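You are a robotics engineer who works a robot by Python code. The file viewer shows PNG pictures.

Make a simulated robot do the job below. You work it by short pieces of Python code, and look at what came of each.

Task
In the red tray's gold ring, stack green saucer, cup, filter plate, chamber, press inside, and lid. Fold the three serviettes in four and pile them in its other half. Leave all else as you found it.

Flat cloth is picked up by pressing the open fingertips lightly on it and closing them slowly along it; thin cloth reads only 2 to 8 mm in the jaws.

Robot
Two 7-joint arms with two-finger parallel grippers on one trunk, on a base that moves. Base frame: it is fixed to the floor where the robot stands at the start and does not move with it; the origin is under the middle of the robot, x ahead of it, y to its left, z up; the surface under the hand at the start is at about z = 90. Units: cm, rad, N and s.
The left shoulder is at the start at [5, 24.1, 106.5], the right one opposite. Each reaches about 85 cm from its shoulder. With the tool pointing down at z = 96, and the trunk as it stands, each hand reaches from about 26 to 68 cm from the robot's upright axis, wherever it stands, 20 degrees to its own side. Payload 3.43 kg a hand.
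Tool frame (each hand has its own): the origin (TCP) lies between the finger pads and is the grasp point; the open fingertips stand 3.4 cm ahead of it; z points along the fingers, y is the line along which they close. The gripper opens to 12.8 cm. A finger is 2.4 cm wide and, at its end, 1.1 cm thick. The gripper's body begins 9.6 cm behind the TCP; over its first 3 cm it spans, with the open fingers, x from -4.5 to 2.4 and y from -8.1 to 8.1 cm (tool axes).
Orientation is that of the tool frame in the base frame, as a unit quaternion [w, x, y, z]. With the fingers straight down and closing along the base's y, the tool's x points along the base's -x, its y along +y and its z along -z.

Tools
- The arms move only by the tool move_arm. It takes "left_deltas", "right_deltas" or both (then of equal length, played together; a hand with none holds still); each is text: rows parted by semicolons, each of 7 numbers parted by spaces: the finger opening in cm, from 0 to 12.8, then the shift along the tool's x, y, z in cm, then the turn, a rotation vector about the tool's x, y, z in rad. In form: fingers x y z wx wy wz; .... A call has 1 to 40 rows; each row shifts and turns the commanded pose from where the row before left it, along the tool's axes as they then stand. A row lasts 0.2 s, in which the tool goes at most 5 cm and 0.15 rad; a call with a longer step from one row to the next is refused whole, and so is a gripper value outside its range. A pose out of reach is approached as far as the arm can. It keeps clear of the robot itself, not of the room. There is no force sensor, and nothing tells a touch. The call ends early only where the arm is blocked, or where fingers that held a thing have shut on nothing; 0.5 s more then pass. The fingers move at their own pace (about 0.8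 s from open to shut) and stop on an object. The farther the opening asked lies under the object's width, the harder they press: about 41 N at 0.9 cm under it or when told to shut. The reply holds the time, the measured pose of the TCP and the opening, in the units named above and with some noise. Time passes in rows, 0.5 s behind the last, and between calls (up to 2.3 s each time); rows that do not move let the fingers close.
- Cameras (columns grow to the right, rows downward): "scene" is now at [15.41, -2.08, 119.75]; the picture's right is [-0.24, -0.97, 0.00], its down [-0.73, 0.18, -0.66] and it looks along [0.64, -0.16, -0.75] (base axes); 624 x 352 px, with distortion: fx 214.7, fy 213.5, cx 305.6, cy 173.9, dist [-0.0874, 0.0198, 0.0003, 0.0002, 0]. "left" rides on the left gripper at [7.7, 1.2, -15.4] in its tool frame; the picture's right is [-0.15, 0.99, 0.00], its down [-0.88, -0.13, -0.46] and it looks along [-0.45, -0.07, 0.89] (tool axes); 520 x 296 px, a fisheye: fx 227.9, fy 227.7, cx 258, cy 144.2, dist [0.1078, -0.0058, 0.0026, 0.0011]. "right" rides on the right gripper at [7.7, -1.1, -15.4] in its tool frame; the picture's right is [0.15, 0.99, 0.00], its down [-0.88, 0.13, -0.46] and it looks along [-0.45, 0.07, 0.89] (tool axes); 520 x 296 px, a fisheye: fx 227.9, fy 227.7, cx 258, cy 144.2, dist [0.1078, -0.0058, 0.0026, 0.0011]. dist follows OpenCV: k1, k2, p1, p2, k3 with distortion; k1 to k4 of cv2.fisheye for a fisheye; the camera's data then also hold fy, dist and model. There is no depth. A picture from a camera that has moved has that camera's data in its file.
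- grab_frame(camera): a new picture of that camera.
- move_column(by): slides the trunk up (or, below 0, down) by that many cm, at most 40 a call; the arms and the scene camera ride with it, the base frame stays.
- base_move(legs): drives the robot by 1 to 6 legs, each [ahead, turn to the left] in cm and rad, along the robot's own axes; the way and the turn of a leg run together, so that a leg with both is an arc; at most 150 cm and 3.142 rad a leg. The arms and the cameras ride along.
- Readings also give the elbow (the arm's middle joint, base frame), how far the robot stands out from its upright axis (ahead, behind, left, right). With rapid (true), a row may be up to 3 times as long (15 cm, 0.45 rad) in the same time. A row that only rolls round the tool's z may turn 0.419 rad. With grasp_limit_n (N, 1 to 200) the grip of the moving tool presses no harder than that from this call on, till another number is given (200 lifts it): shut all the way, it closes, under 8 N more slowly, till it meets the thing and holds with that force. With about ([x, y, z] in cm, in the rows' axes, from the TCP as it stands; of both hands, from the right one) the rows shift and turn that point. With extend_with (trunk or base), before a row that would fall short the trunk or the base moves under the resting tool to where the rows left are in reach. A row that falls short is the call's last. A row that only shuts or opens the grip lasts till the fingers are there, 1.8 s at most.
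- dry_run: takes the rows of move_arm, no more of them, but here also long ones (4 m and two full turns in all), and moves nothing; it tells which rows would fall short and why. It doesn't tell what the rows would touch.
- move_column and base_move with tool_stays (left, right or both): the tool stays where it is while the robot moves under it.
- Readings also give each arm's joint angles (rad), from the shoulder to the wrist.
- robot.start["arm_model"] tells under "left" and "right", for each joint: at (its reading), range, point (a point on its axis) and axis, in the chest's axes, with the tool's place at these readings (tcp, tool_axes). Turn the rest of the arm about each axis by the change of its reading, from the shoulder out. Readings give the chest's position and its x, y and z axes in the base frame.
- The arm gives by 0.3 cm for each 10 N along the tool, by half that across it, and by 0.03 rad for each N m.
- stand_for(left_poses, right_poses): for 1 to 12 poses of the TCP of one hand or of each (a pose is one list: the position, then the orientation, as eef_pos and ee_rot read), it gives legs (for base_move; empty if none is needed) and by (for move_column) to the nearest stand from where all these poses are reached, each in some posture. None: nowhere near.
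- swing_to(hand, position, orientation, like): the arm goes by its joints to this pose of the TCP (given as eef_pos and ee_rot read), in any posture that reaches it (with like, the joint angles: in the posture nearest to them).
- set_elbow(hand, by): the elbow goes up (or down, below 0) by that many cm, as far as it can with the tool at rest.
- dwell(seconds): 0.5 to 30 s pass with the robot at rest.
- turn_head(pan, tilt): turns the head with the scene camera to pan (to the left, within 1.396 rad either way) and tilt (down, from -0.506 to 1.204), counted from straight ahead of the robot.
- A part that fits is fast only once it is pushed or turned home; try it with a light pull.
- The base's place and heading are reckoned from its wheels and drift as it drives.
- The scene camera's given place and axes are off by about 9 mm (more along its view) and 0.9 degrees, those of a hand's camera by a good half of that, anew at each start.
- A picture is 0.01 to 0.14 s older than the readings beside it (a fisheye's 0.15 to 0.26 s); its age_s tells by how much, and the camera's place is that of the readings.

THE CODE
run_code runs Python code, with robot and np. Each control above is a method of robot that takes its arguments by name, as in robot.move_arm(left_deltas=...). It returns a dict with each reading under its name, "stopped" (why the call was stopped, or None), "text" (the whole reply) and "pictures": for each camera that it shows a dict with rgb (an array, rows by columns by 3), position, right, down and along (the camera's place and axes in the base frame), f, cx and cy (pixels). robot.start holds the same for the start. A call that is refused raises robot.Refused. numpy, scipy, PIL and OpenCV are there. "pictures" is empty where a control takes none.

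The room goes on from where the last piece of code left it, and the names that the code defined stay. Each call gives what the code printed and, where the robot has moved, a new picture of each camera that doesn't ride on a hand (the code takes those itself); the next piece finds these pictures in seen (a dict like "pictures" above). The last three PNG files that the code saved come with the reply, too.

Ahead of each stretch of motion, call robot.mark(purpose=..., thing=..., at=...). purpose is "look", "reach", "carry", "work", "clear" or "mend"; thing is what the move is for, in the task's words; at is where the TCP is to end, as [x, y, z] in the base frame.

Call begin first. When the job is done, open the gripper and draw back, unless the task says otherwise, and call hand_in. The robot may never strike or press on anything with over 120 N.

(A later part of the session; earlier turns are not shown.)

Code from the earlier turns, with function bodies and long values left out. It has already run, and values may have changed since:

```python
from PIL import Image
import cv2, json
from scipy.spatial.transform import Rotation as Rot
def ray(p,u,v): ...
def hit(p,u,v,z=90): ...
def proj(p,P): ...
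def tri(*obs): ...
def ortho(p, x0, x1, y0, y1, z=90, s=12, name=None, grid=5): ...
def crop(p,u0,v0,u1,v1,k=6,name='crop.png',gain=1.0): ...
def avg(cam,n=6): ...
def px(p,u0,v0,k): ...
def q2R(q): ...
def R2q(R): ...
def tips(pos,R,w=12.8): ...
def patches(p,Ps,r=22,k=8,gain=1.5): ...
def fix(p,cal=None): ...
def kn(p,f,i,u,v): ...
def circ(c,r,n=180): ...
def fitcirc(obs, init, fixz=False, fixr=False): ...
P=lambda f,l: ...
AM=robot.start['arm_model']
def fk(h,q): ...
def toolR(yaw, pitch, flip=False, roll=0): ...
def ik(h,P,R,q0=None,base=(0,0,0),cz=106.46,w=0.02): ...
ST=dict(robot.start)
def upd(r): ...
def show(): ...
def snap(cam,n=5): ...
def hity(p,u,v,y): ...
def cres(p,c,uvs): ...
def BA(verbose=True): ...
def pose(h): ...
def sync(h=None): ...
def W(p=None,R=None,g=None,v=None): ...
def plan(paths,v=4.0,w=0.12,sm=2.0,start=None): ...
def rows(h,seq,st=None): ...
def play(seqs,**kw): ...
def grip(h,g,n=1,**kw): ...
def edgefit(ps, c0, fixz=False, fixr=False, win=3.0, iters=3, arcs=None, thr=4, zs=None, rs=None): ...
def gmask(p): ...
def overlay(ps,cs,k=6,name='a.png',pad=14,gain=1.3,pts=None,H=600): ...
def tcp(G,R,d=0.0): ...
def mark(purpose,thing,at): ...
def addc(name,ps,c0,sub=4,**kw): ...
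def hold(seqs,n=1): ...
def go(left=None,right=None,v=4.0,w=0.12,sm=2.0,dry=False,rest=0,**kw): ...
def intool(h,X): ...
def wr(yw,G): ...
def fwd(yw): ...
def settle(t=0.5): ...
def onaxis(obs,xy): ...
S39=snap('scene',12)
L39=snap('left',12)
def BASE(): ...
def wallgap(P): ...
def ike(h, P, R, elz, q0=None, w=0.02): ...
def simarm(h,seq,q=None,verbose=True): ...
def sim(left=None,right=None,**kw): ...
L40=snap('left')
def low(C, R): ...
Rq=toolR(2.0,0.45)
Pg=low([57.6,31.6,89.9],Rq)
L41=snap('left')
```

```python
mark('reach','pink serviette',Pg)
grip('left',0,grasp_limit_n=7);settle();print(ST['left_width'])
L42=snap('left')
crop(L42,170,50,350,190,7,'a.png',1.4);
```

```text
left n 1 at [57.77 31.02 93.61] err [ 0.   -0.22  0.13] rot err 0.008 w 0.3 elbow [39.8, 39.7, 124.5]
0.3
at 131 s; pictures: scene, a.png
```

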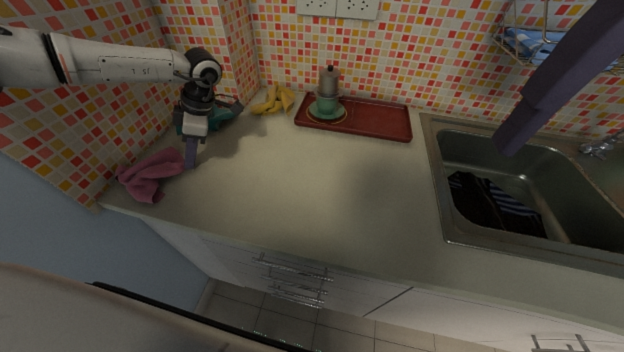

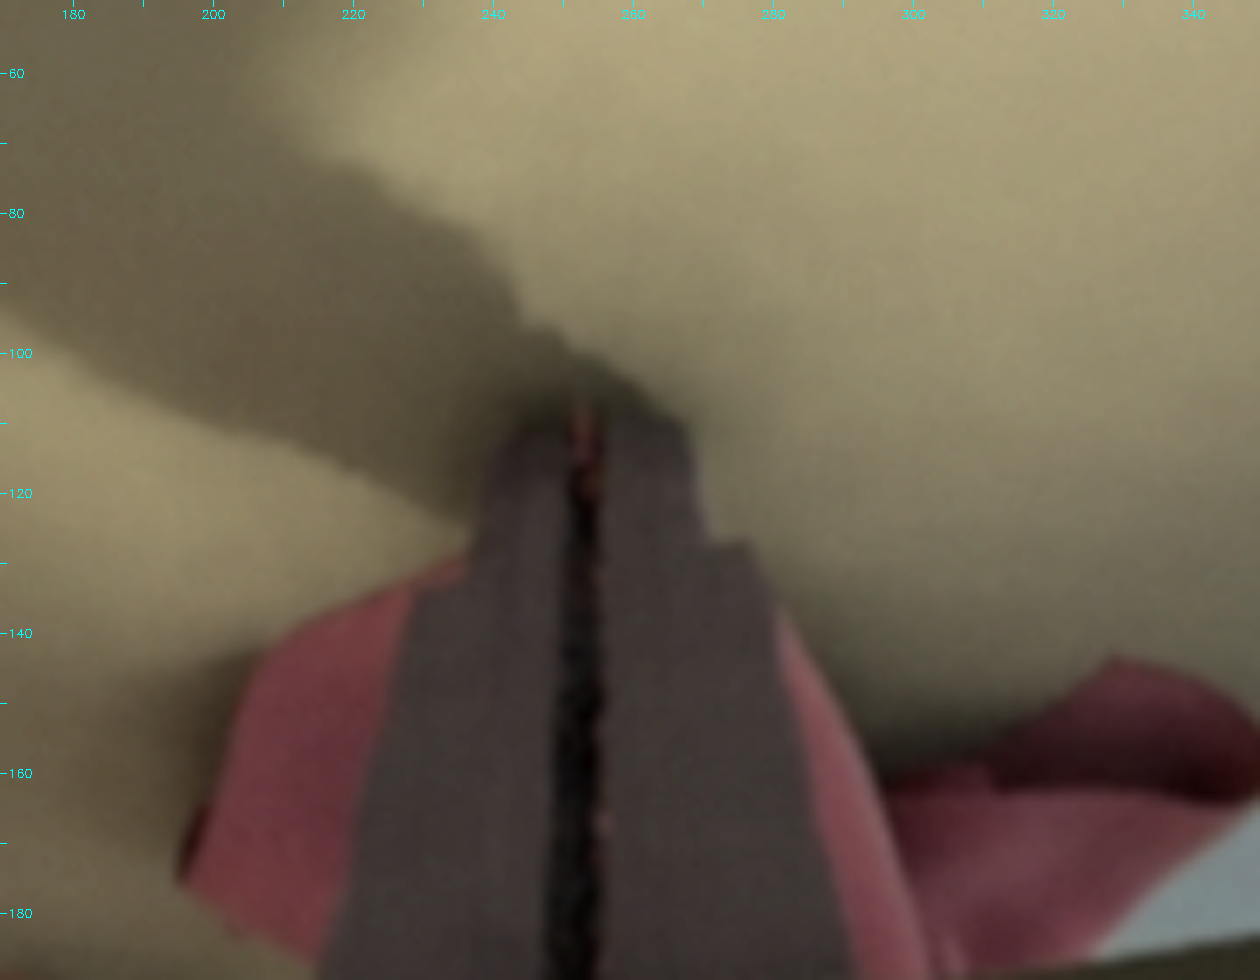

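```python
R1=toolR(1.2,0.2);R2=toolR(-0.7,0.85)
path=[W(tcp([57,27,98],Rq),v=2),W(tcp([57,17,114],R1),R1),W(tcp([57,5,130],R2),R2)]
sim(left=path);r=go(left=path,dry=True)
if 'every row is in reach' in r['text']:
    mark('work','pink serviette',path[-1]['p'])
    go(left=path,w=0.14,grasp_limit_n=25)
    upd(robot.turn_head(pan=0.1,tilt=0.55));settle(1.0);show()
    S43=snap('scene',8);L43=snap('left');R43=snap('right')
    crop(S43,0,0,624,352,3,'a.png',1.4);crop(R43,0,0,520,296,3,'b.png',1.5);crop(L43,0,0,520,296,3,'c.png',1.4)
```

```text
left maxerr 0.01 min wall gap 8.2 end elbow [ 34.  42. 132.] q [ 2.26  0.91 -1.38  1.87 -1.34  1.37 -2.59] margins [0.63 1.06 0.4  0.6  1.38 0.14 0.41]
31 rows: every row is in reach
left n 27 at [ 54.99   6.54 132.23] err [-0.06 -0.11 -0.01] rot err 0.006 w 0.27 elbow [33.9, 42.5, 131.9]
time 138.7 | left_eef_pos [55.0, 6.5, 132.23] | left_width 0.27 | left_elbow [34.0, 42.4, 132.0] | left_joint angles [2.267, 0.906, -1.391, 1.873, -1.339, 1.361, -2.583] | right_eef_pos [36.02, -25.22, 123.65] | right_width 12.81 | right_elbow [17.1, -47.4, 139.6] | right_joint angles [2.688, 0.752, -1.946, 1.861, -0.703, 1.777, -2.096] | chest position [7.12, -1.62, 118.44] | robot x, y, heading [7.01, -1.8, -0.134] | stands out [50.0, 28.0, 54.0, 51.0] |
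at 139 s; pictures: scene, a.png, b.png, c.png
```

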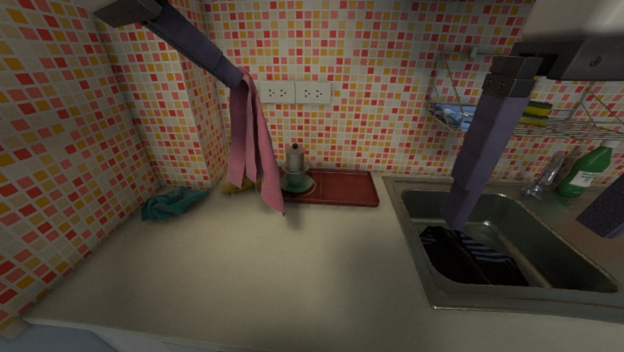

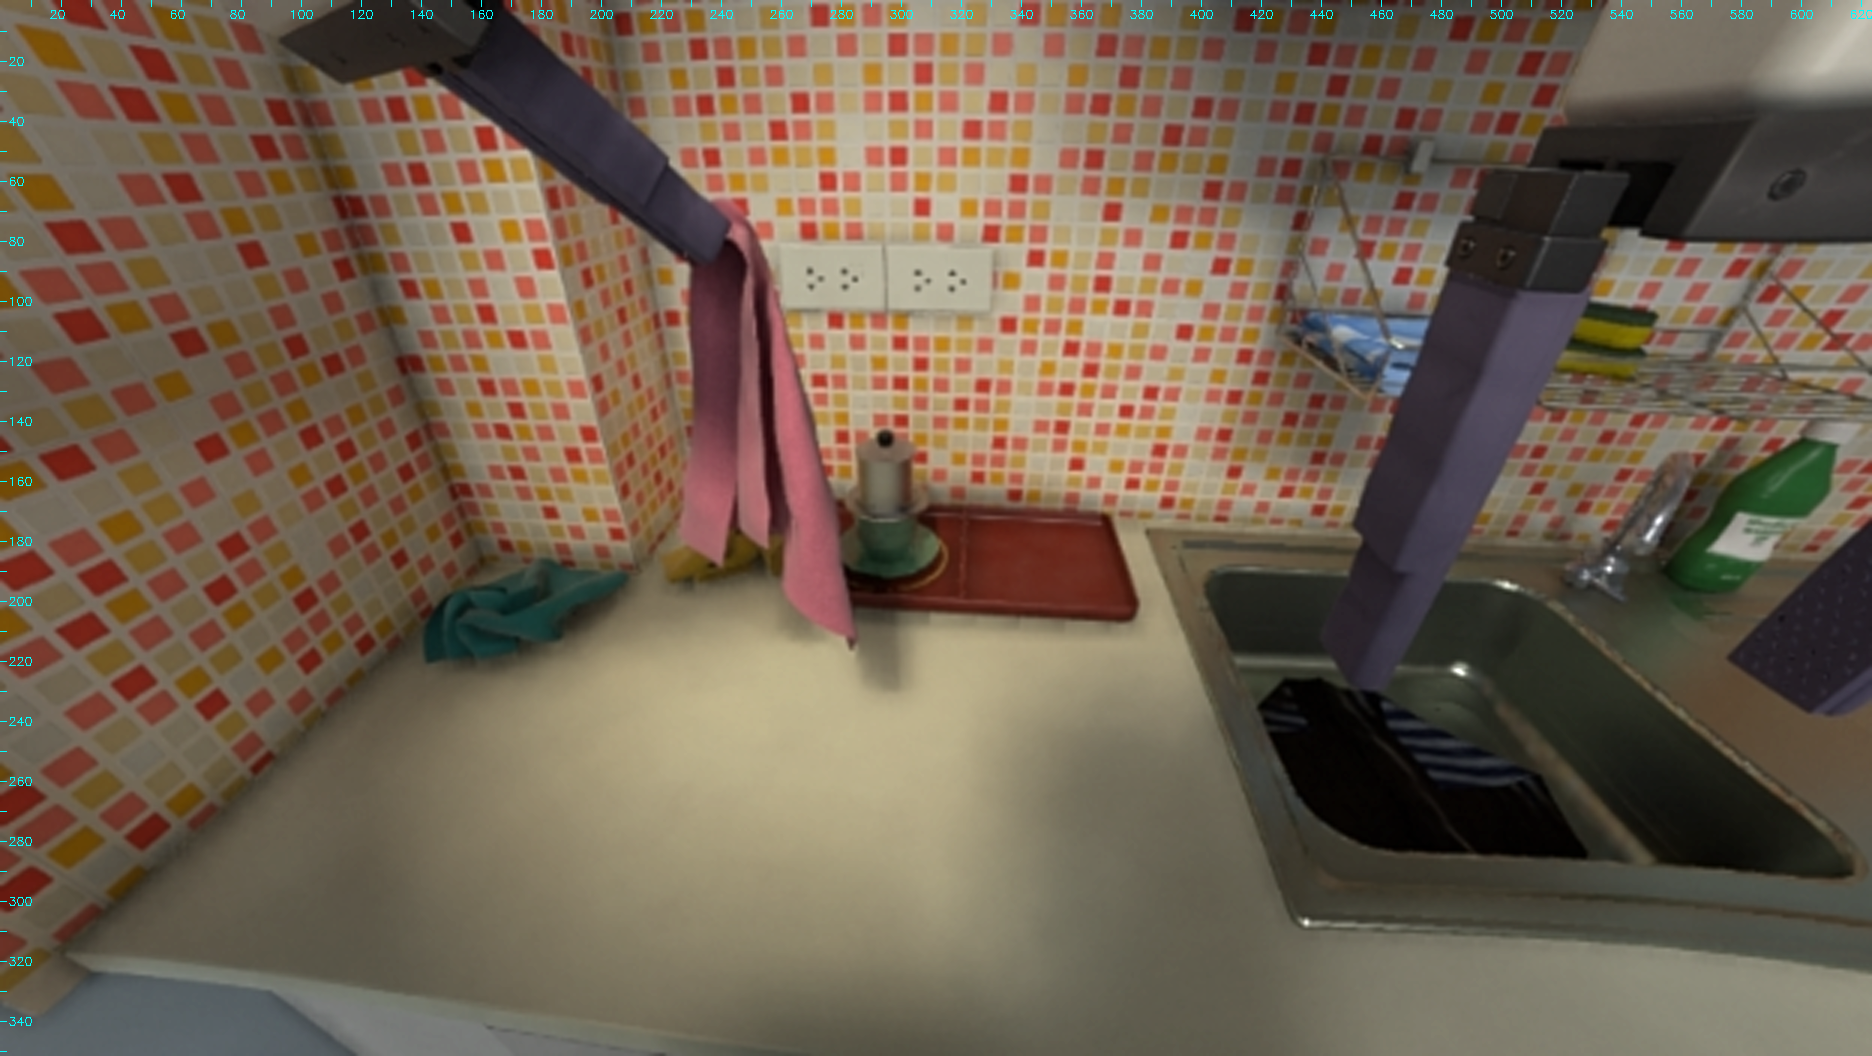

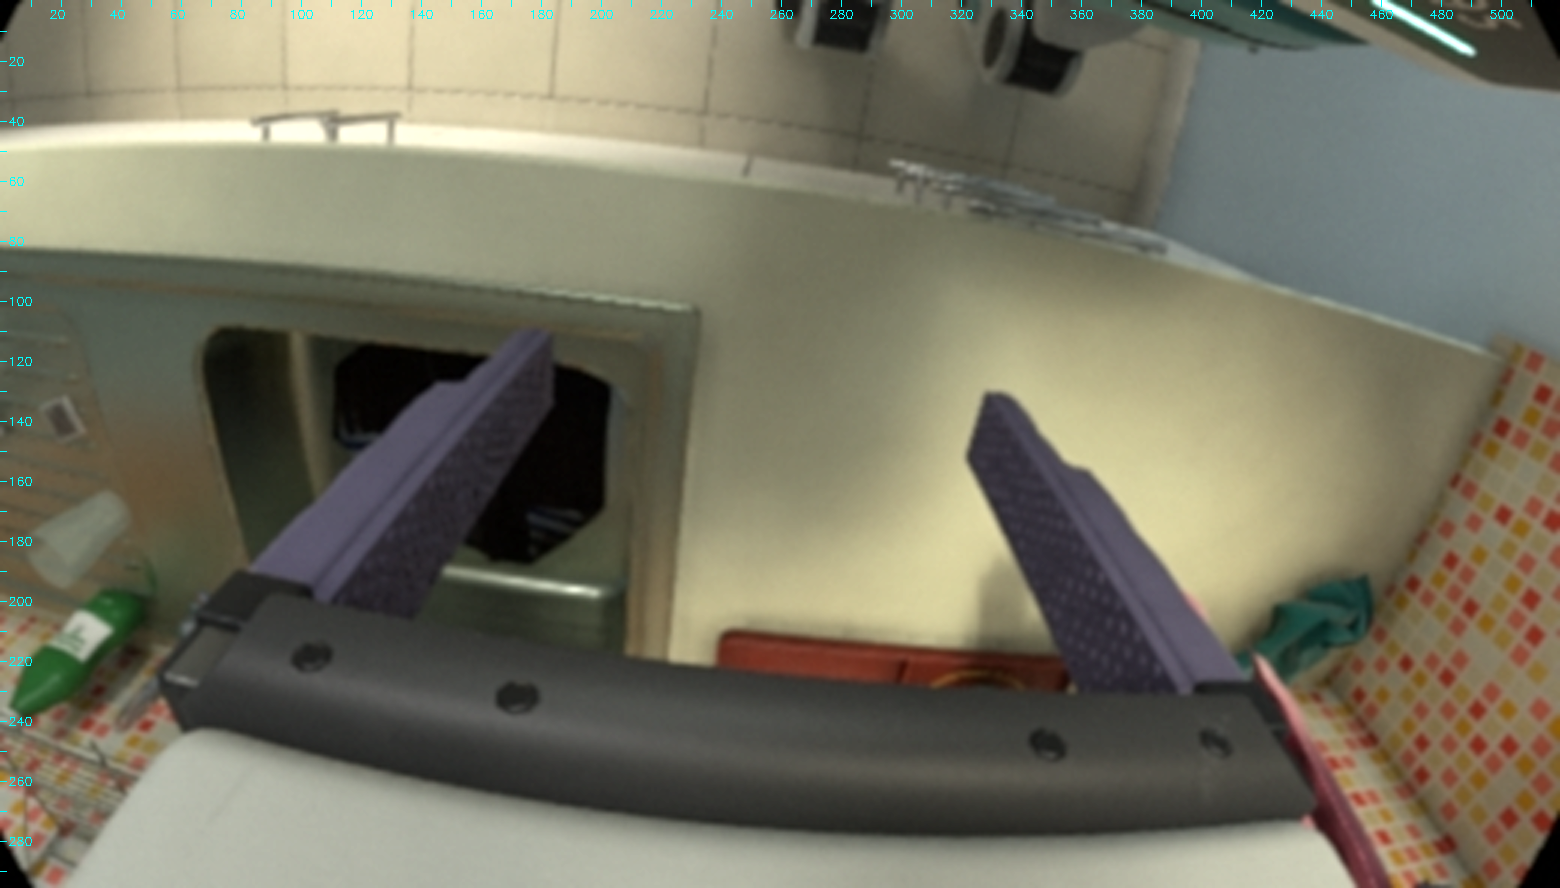

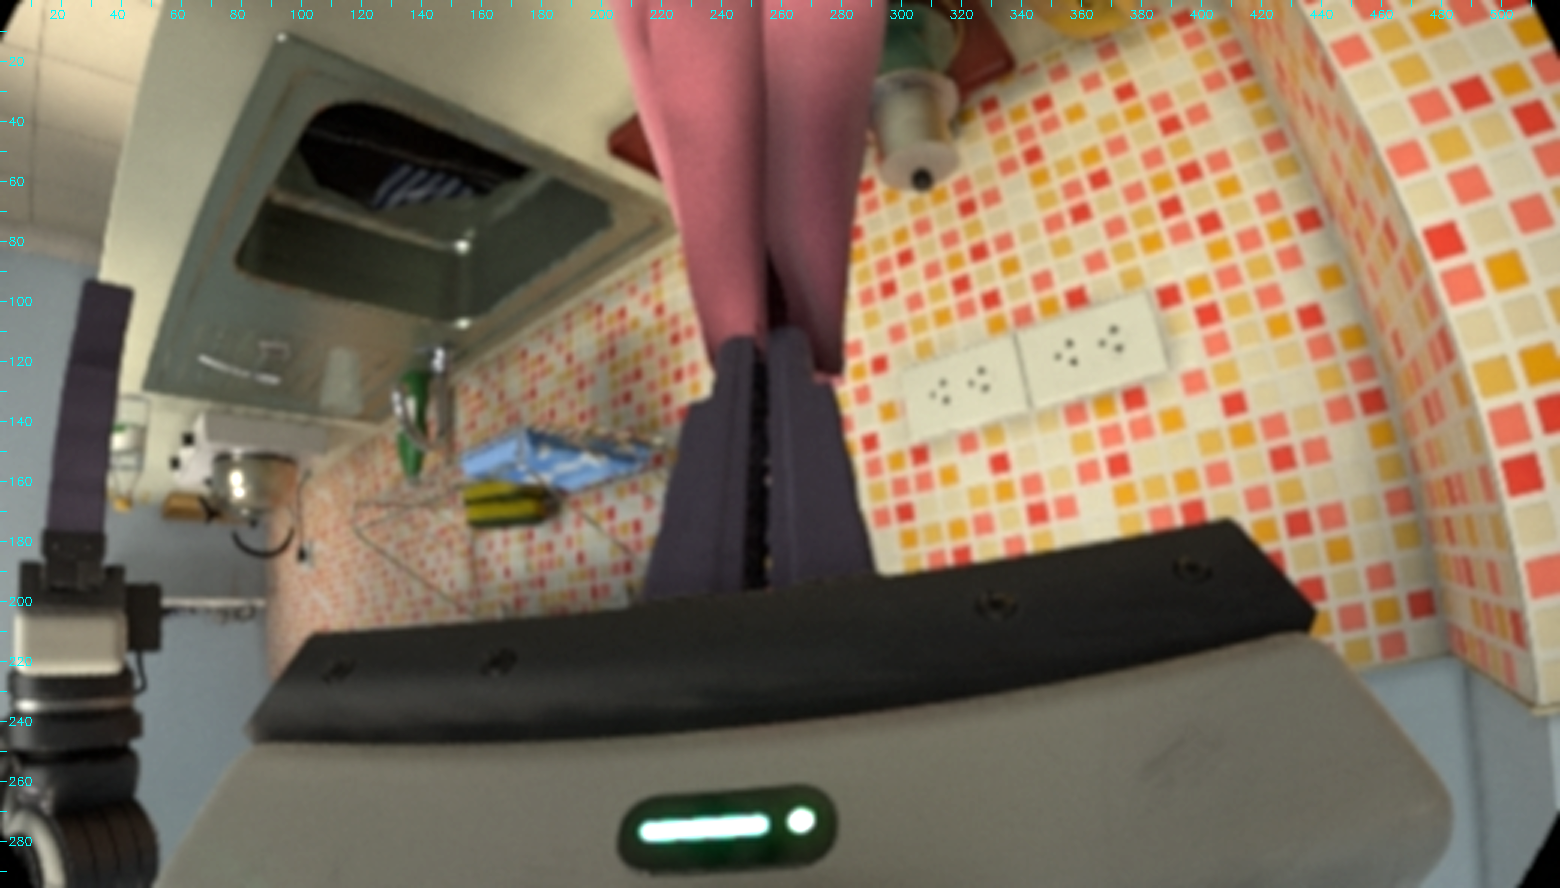

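```python
def hitx(p,u,v,x):
    o,d=ray(p,u,v); return o+d*(x-o[0])/d[0]
crop(S43,200,55,310,225,8,'a.png',1.4)
print(S43['position'])
for uv in [(243,68),(232,87),(240,188),(227,178),(255,182),(246,175),(261,197),(283,215)]: print(uv,np.round(hitx(S43,*uv,55),1),np.round(hitx(S43,*uv,59),1))
crop(R43,370,170,480,296,6,'b.png',1.5);
```

```text
[ 23.3249042   -3.86748011 134.43444729]
(243, 68) [ 55.    3.1 131.7] [ 59.    4.  131.3]
(232, 87) [ 55.    4.9 129.3] [ 59.    6.1 128.6]
(240, 188) [ 55.    6.4 111.9] [ 59.    7.7 109.1]
(227, 178) [ 55.    8.4 114.1] [ 59.    9.9 111.5]
(255, 182) [ 55.    3.6 113.1] [ 59.    4.5 110.4]
(246, 175) [ 55.    5.  114.6] [ 59.    6.1 112.1]
(261, 197) [ 55.    2.9 109.7] [ 59.    3.7 106.6]
(283, 215) [ 55.   -0.9 105.1] [ 59.   -0.6 101.4]
at 139 s; pictures: a.png, b.png
```

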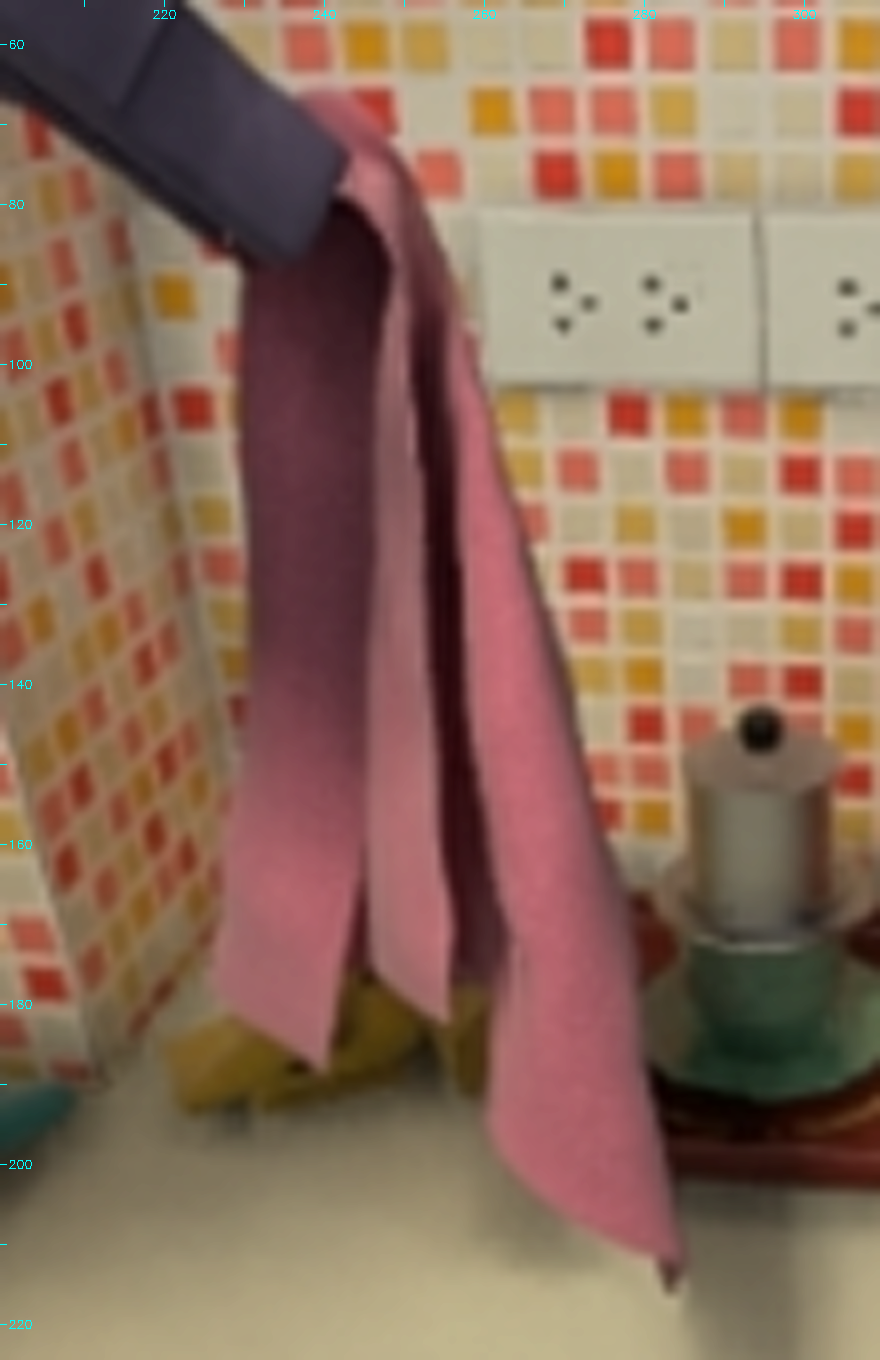

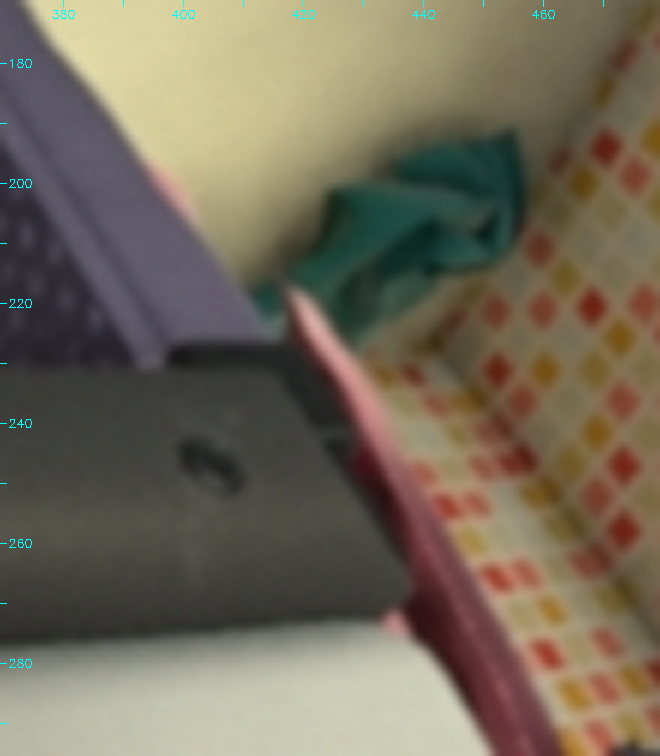

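```python
def simarm(h,seq,q=None,verbose=True):
    base=BASE();cz=ST['chest position'][2];Rb=Rot.from_euler('z',base[2]).as_matrix();o_=np.array([base[0],base[1],cz])
    q=np.array(ST[h+'_joint angles'] if q is None else q,float);rg=np.array(AM[h]['range']);els=[];errs=[];qs=[]
    for P_,R_,g in seq:
        Pc=Rb.T@(P_-o_);Rc=Rb.T@R_
        for it in range(12):
            p,r,pt,ax=fk(h,q);e=np.concatenate([Pc-p,20*Rot.from_matrix(Rc@r.T).as_rotvec()])
            if np.linalg.norm(e)<0.02: break
            J=np.vstack([np.cross(ax,p-pt).T,20*ax.T]);e=e*min(1,2.5/np.linalg.norm(e));free=np.ones(7,bool)
            for _ in range(3):
                Jf=J*free;dq=Jf.T@np.linalg.solve(Jf@Jf.T+0.3*np.eye(6),e)
                bad=((q+dq<rg[:,0]+.04)|(q+dq>rg[:,1]-.04))&free
                if not bad.any(): break
                free&=~bad
            q=np.clip(q+dq,rg[:,0]+.04,rg[:,1]-.04)
        p,r,pt,ax=fk(h,q);errs.append(np.linalg.norm(Pc-p)+20*Rot.from_matrix(Rc@r.T).magnitude());els.append(Rb@pt[3]+o_);qs.append(q.copy())
    els=np.array(els);qs=np.array(qs);mg=np.minimum(qs-rg[:,0],rg[:,1]-qs).min(0);gaps=[wallgap(e) for e in els]
    if verbose: print(h,'maxerr %.2f'%max(errs),'gap min %.1f end %.1f'%(min(gaps),gaps[-1]),'elbow',np.round(els[-1]),'q',np.round(q,2),'margins',np.round(mg,2))
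    return max(errs)<0.3 and min(gaps)>min(9.5,wallgap(ST[h+'_elbow'])-0.3)
def sim(left=None,right=None,**kw):
    paths={h:x for h,x in (('left',left),('right',right)) if x is not None}
    return all([simarm(h,s) for h,s in plan(paths,**kw).items()])
def safe(left=None,right=None,purpose=None,thing=None,v=4.0,w=0.12,sm=2.0,**kw):
    if not sim(left,right,v=v,w=w,sm=sm): print('NOT MOVED: model');return False
    r=go(left,right,v,w,sm,dry=True)
    if 'every row is in reach' not in r['text']: print('NOT MOVED: dry run');return False
    if purpose:
        ends=[x['p'] for pa in (left,right) if pa for x in pa if x['p'] is not None];mark(purpose,thing,ends[-1])
    r=go(left,right,v,w,sm,**kw);return not r['stopped']
RL=toolR(-0.7,0.85);RR=toolR(0.7,1.0)
ok=safe(left=[W(tcp([62,4,127],RL),RL,v=1.5)],right=[W(tcp([53,-3,110],RR),RR,4)],purpose='reach',thing='pink serviette')
if ok:
    settle(1.5)
    S44=snap('scene',8);R44=snap('right',8)
    crop(S44,200,70,360,240,6,'a.png',1.4);crop(R44,130,20,390,240,5,'b.png',1.5)
```

```text
left maxerr 0.01 gap min 8.2 end 9.0 elbow [ 36.  41. 131.] q [ 2.17  0.87 -1.45  1.8  -1.42  1.27 -2.65] margins [0.7  1.27 1.12 0.65 1.45 0.65 0.35]
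right maxerr 0.03 gap min 95.9 end 95.9 elbow [ 28. -45. 134.] q [ 2.23  0.61 -1.99  2.29 -2.23  0.63 -1.77] margins [0.28 1.01 0.56 0.21 0.63 0.26 0.85]
13 rows: every row is in reach
left n 13 at [ 59.94   5.6  129.26] err [-0.11 -0.05  0.02] rot err 0.002 w 0.27 elbow [35.7, 41.5, 131.0]
right n 13 at [ 50.76  -4.88 111.86] err [-0.05 -0.04  0.02] rot err 0.006 w 4.03 elbow [28.0, -45.3, 133.7]
at 144 s; pictures: scene, a.png, b.png
```

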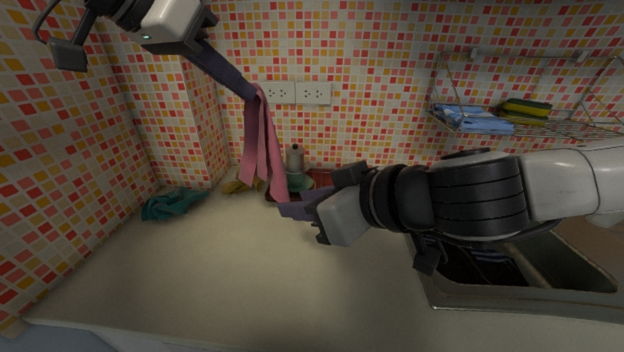

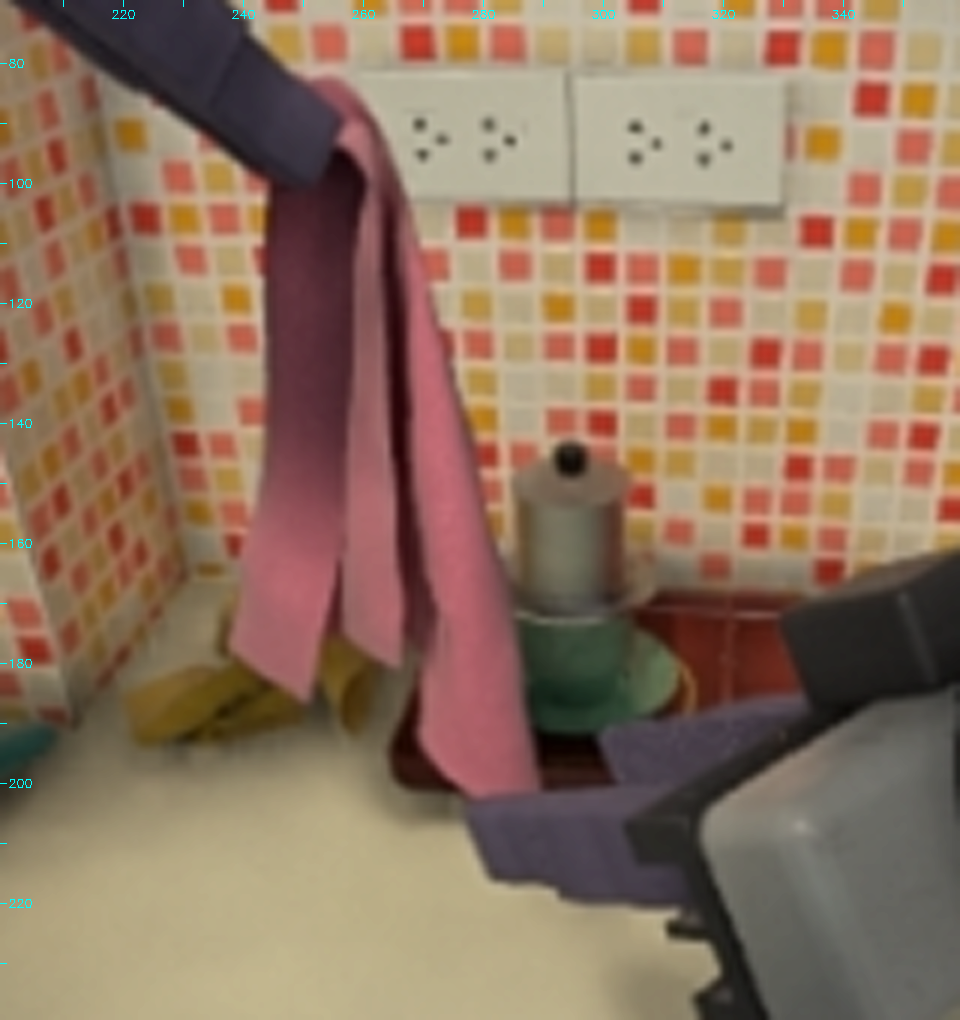

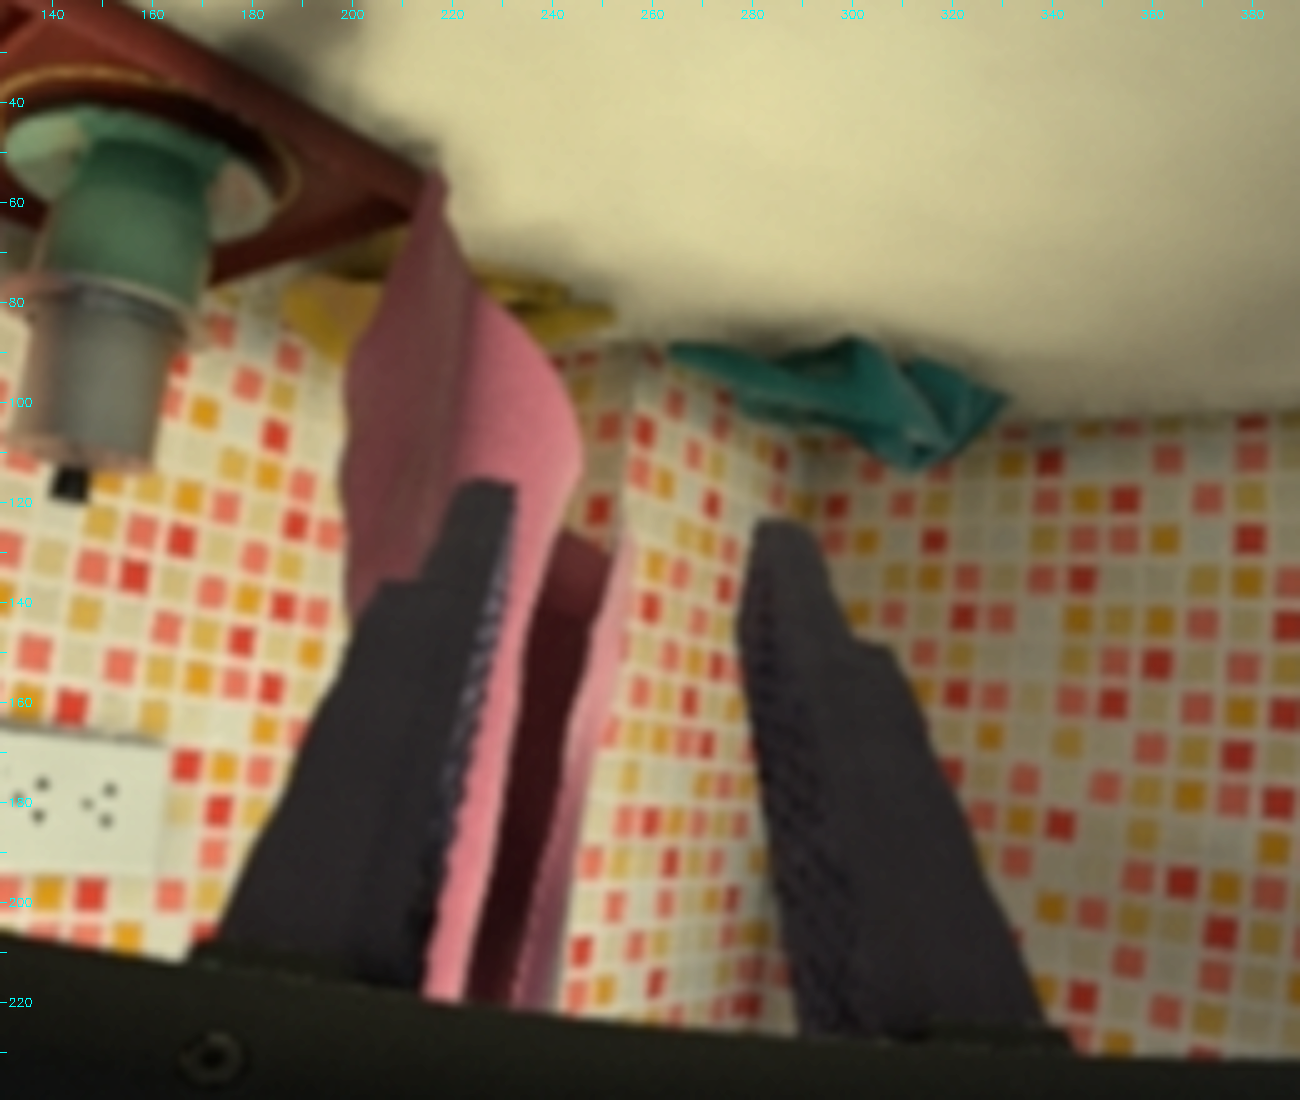

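```python
def epi(pa,uvs,pb,box,k=7,name='a.png',xs=np.arange(54,72,1.0),gain=1.5,rot=False):
    u0,v0,u1,v1=box;a=crop(pb,u0,v0,u1,v1,k,None,gain)
    for i,uv in enumerate(uvs):
        col=[(255,0,0),(0,255,0),(0,120,255),(255,255,0),(255,0,255),(0,255,255)][i%6]
        for x in xs:
            u,v=proj(pb,hitx(pa,*uv,x))[0];q=(int((u-u0+.5)*k),int((v-v0+.5)*k));cv2.circle(a,q,2,col,-1)
            if x%2==0: cv2.putText(a,f'{x:.0f}',q,0,.4,col,1)
    Image.fromarray(a).save(name)
epi(S44,[(250.5,185.5),(266,180),(238,177),(256.5,173),(269.5,193)],R44,(190,45,320,200),8)
dl=np.array(S44['st']['left_eef_pos'])-S43['st']['left_eef_pos']
S43m=dict(S43);S43m['position']=S43['position']+dl
for a,b in [((240,188.2),(250.7,186)),((255.3,182),(266.2,180.2)),((226.5,178),(238,177.5)),((246,175.5),(256.7,173.5))]: print(tri((S43m,*a),(S44,*b)))
```

```text
(array([ 63.24479221,   6.61532456, 106.57826684]), [0.04, 0.04])
(array([ 56.54154586,   1.82304247, 112.50223405]), [0.04, 0.04])
(array([ 67.31206002,  10.42656522, 106.40183056]), [0.01, 0.01])
(array([ 61.12835272,   4.39876211, 111.03084353]), [0.17, 0.17])
at 144 s; pictures: a.png
```

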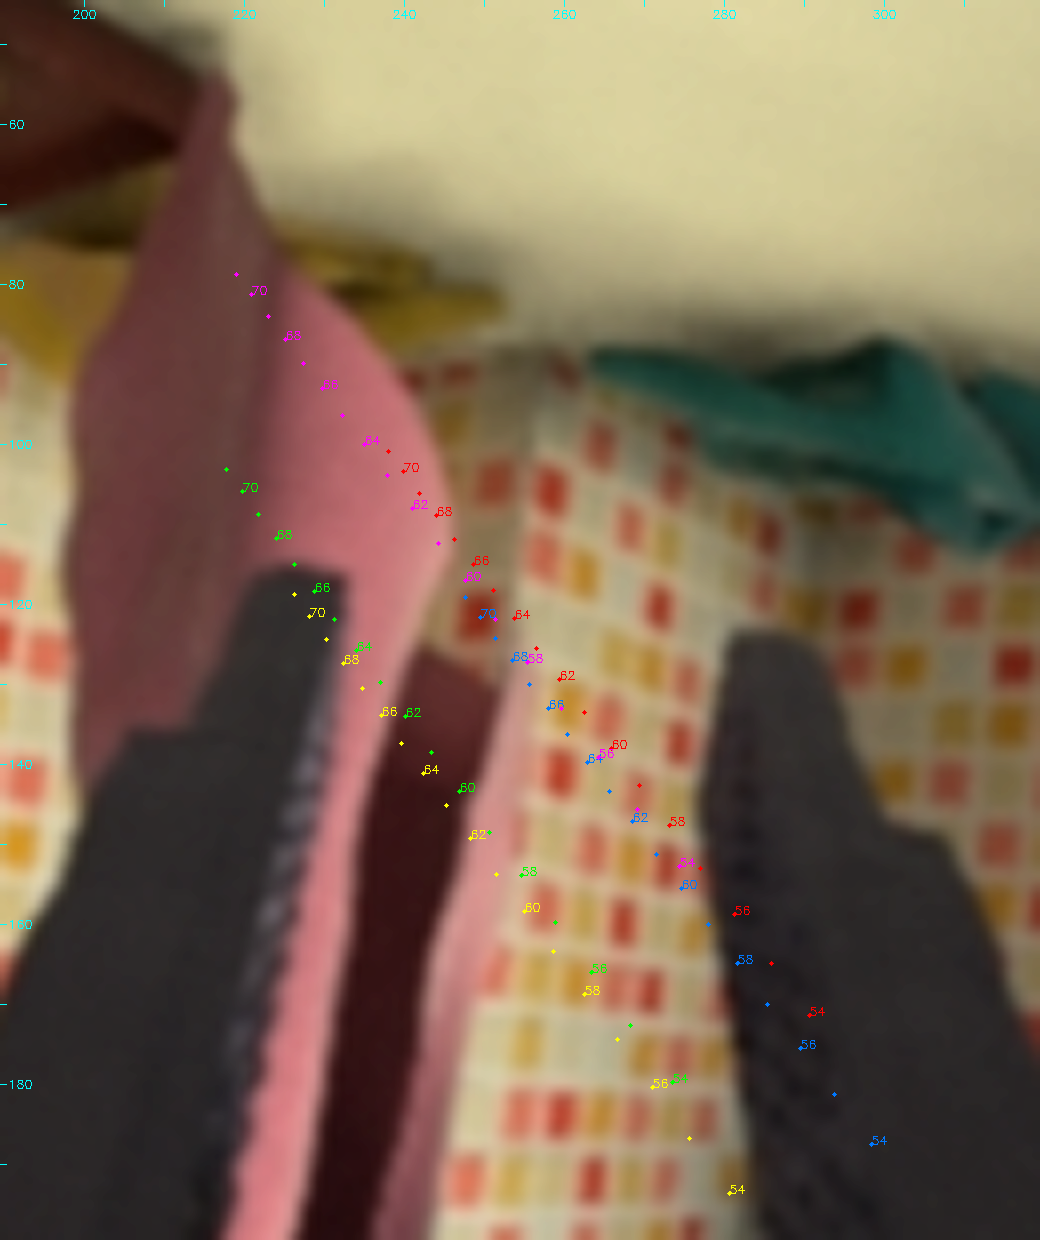

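```python
B=tri((S44,250.7,186),(R44,255.3,123.5));print(B);B=B[0]
RR=toolR(0.2,1.2)
G=B+[0,0,1.4]
ok=safe(right=[W(tcp(G-8*RR[:,2]+[0,-1,0],RR),RR,3.2),W(tcp(G-4*RR[:,2],RR),v=2)],purpose='reach',thing='pink serviette')
if ok:
    settle(1.0)
    S45=snap('scene',8);R45=snap('right',8)
    crop(S45,200,70,360,240,6,'a.png',1.4);crop(R45,160,40,360,230,6,'b.png',1.5)
    print(proj(R45,B),proj(S45,B))
```

```text
(array([ 63.35116842,   6.6300031 , 106.57875147]), [0.03, 0.03])
right maxerr 0.02 gap min 76.1 end 76.1 elbow [ 37. -27. 131.] q [ 2.02 -0.05 -1.87  1.95 -2.49  1.37 -1.17] margins [0.78 0.35 0.61 0.21 0.37 0.59 1.28]
9 rows: every row is in reach
right n 9 at [ 56.62   5.22 110.63] err [ 0.03 -0.04 -0.03] rot err 0.004 w 3.23 elbow [37.1, -26.7, 131.2]
[[257.19581782 102.36531329]] [[250.74953931 185.90009207]]
at 147 s; pictures: scene, a.png, b.png
```

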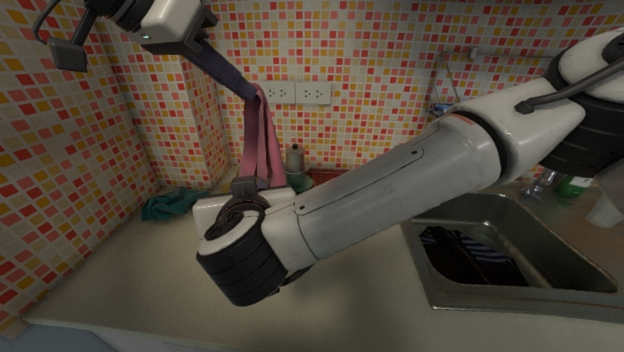

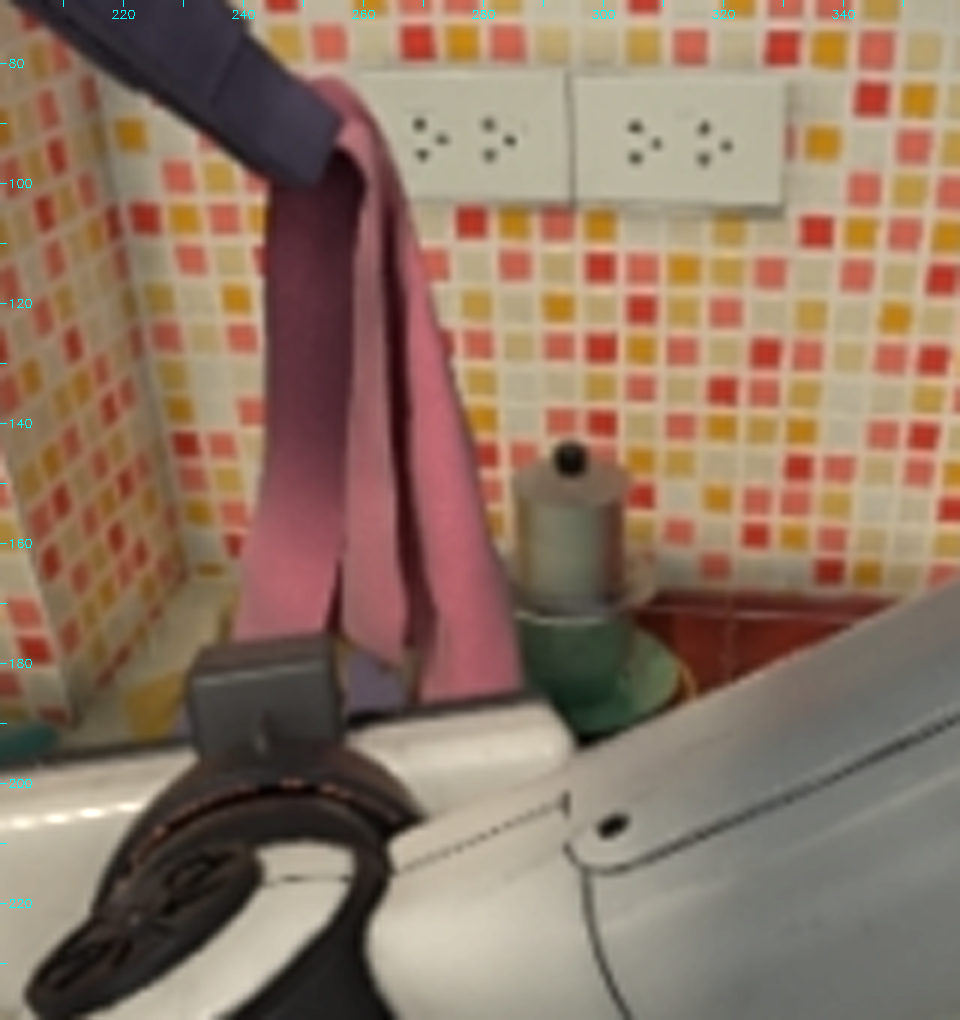

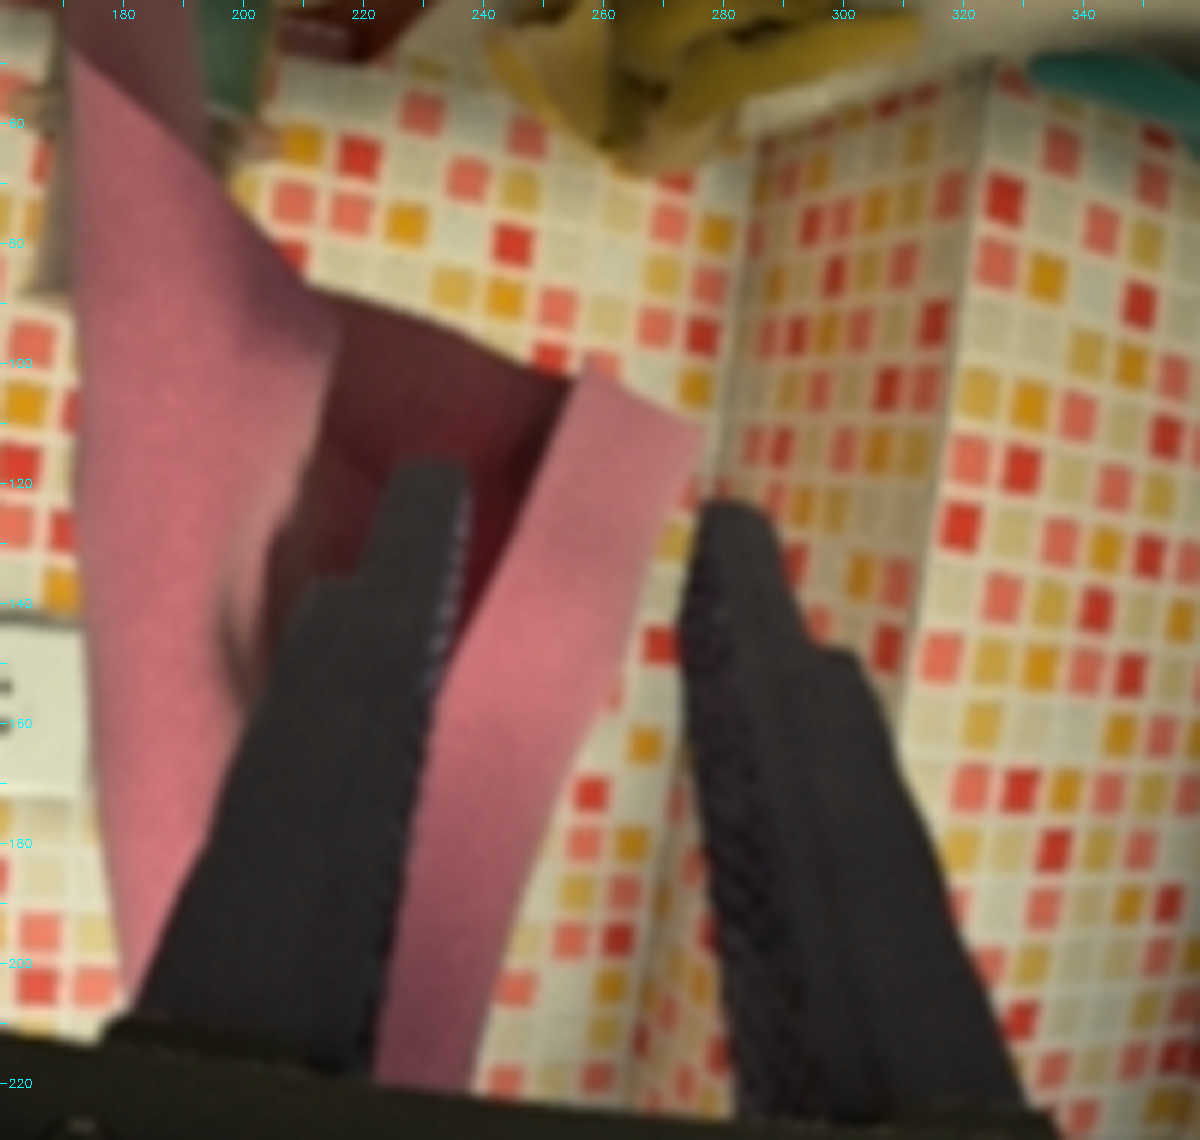

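```python
B=tri((S44,250.7,186),(R44,255.3,123.5),(R45,257.5,99.5));print(B);B=B[0]
G=B+[0,0,1.5]
Pg=tcp(G,RR,2.2)
mark('reach','pink serviette',Pg)
go(right=[W(Pg,v=1.3)])
R46a=snap('right')
grip('right',0,grasp_limit_n=25)
R46=snap('right');S46=snap('scene')
Image.fromarray(np.hstack([crop(p,170,50,340,220,5,None,1.5) for p in (R46a,R46)])).save('a.png')
```

```text
(array([ 63.50876715,   6.69851336, 106.41835615]), [0.02, 0.15, 0.16])
right n 7 at [ 62.37   6.5  108.31] err [-0.04  0.02 -0.04] rot err 0.002 w 3.23 elbow [38.1, -25.4, 128.8]
right n 1 at [ 62.38   6.45 108.28] err [-0.03 -0.03 -0.07] rot err 0.004 w 0.19 elbow [38.1, -25.5, 128.8]
at 152 s; pictures: scene, a.png
```

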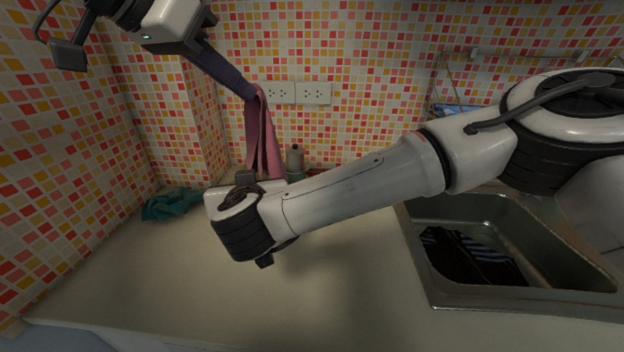

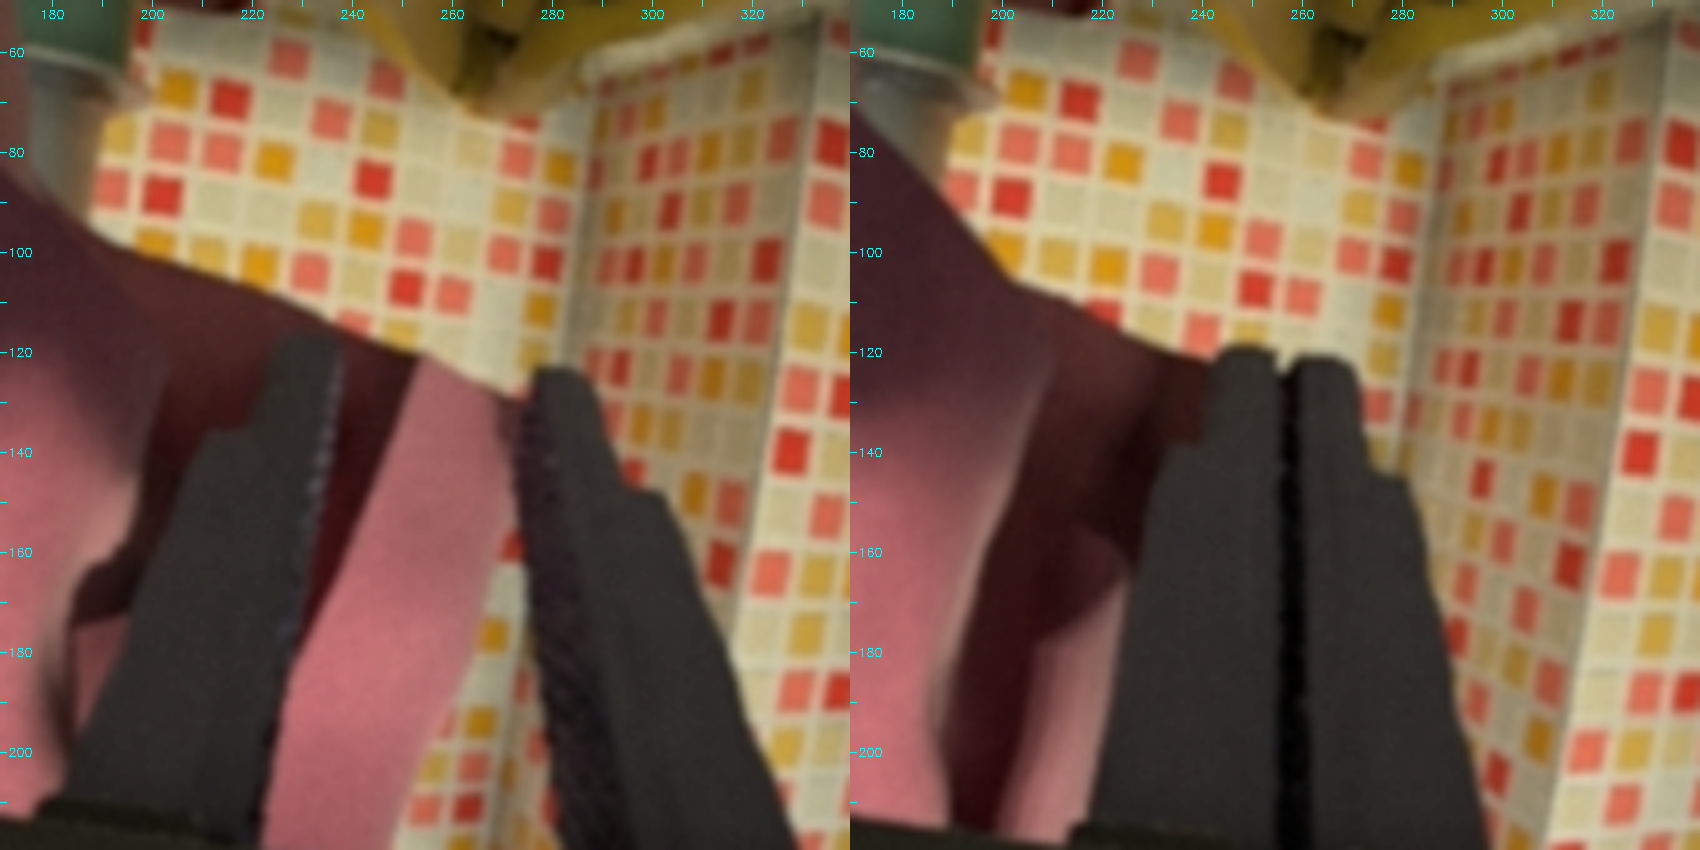

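```python
PSI=-0.134;O=np.array([7.12,-1.62,0]);Nn=fwd(PSI);Uu=fwd(PSI+np.pi/2);Zz=np.array([0,0,1.])
def C(n,u,z): return O+n*Nn+u*Uu+z*Zz
def toC(P): 
    P=np.array(P,float);return np.array([(P-O)@Nn,(P-O)@Uu,P[2]])
def tipof(h): 
    p,R=pose(h);return p+3.4*R[:,2]
def TR(yaw,pitch,**k): return toolR(yaw+PSI,pitch,**k)
def T(n,u,z,R,g=None,v=None): return W(tcp(C(n,u,z),R),R,g,v)
print(toC(tipof('left')),toC(tipof('right')))
RL1=TR(-0.7,0.75);RR1=TR(0.6,0.9);RL2=TR(-0.85,0.6);RR2=TR(0.85,0.6)
ok=safe(left=[T(54,12.5,125,RL1),T(53,11,121,RL2)],right=[T(55,1,111,RR1),T(53,-7.5,121,RR2)],purpose='work',thing='pink serviette',v=3)
if ok:
    settle(1.0)
    S47=snap('scene',8);R47=snap('right');L47=snap('left')
    crop(S47,200,50,420,260,5,'a.png',1.4);Image.fromarray(np.hstack([crop(p,120,0,400,220,3,None,1.5) for p in (L47,R47)])).save('b.png')
```

```text
[ 53.53264002  12.82661866 127.03188682] [ 56.67528625  16.43013236 107.04511063]
left maxerr 0.40 gap min 9.0 end 15.4 elbow [ 44.  34. 122.] q [ 1.63  0.58 -0.8   1.61 -1.6   1.78 -2.95] margins [0.79 0.99 1.11 0.72 1.26 0.23 0.05]
right maxerr 0.03 gap min 75.8 end 96.7 elbow [ 30. -46. 129.] q [ 1.97  0.65 -1.31  1.59 -1.33  1.46 -2.94] margins [0.65 0.34 0.57 0.51 0.32 0.55 0.06]
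NOT MOVED: model
at 152 s; pictures: none, as the robot has not moved
```

```python
RL2=TR(-0.6,0.7);RR2=TR(0.6,0.7)
ok=safe(left=[T(54,12.5,125,TR(-0.6,0.8)),T(53,11,121,RL2)],right=[T(55,1,111,TR(0.5,0.95)),T(53,-7.5,121,RR2)],purpose='work',thing='pink serviette',v=3)
if ok:
    settle(1.0)
    S47=snap('scene',8);R47=snap('right');L47=snap('left')
    crop(S47,200,50,420,260,5,'a.png',1.4);Image.fromarray(np.hstack([crop(p,120,0,400,220,3,None,1.5) for p in (L47,R47)])).save('b.png')
```

```text
left maxerr 0.01 gap min 8.9 end 10.4 elbow [ 37.  40. 131.] q [ 2.13  0.8  -1.51  1.81 -1.39  1.29 -2.65] margins [0.79 1.2  1.05 0.71 1.45 0.72 0.3 ]
right maxerr 0.03 gap min 75.7 end 97.7 elbow [ 24. -47. 137.] q [ 2.39  0.69 -1.85  1.79 -1.24  1.08 -2.62] margins [0.58 0.34 0.6  0.47 0.32 0.8  0.38]
13 rows: every row is in reach
left n 13 at [ 59.38   3.57 123.6 ] err [-0.11 -0.1  -0.  ] rot err 0.007 w 0.27 elbow [37.5, 39.7, 130.5]
right n 13 at [ 56.67 -17.16 123.55] err [-0.02 -0.04 -0.05] rot err 0.006 w 0.19 elbow [24.1, -46.8, 136.0]
at 157 s; pictures: scene, a.png, b.png
```

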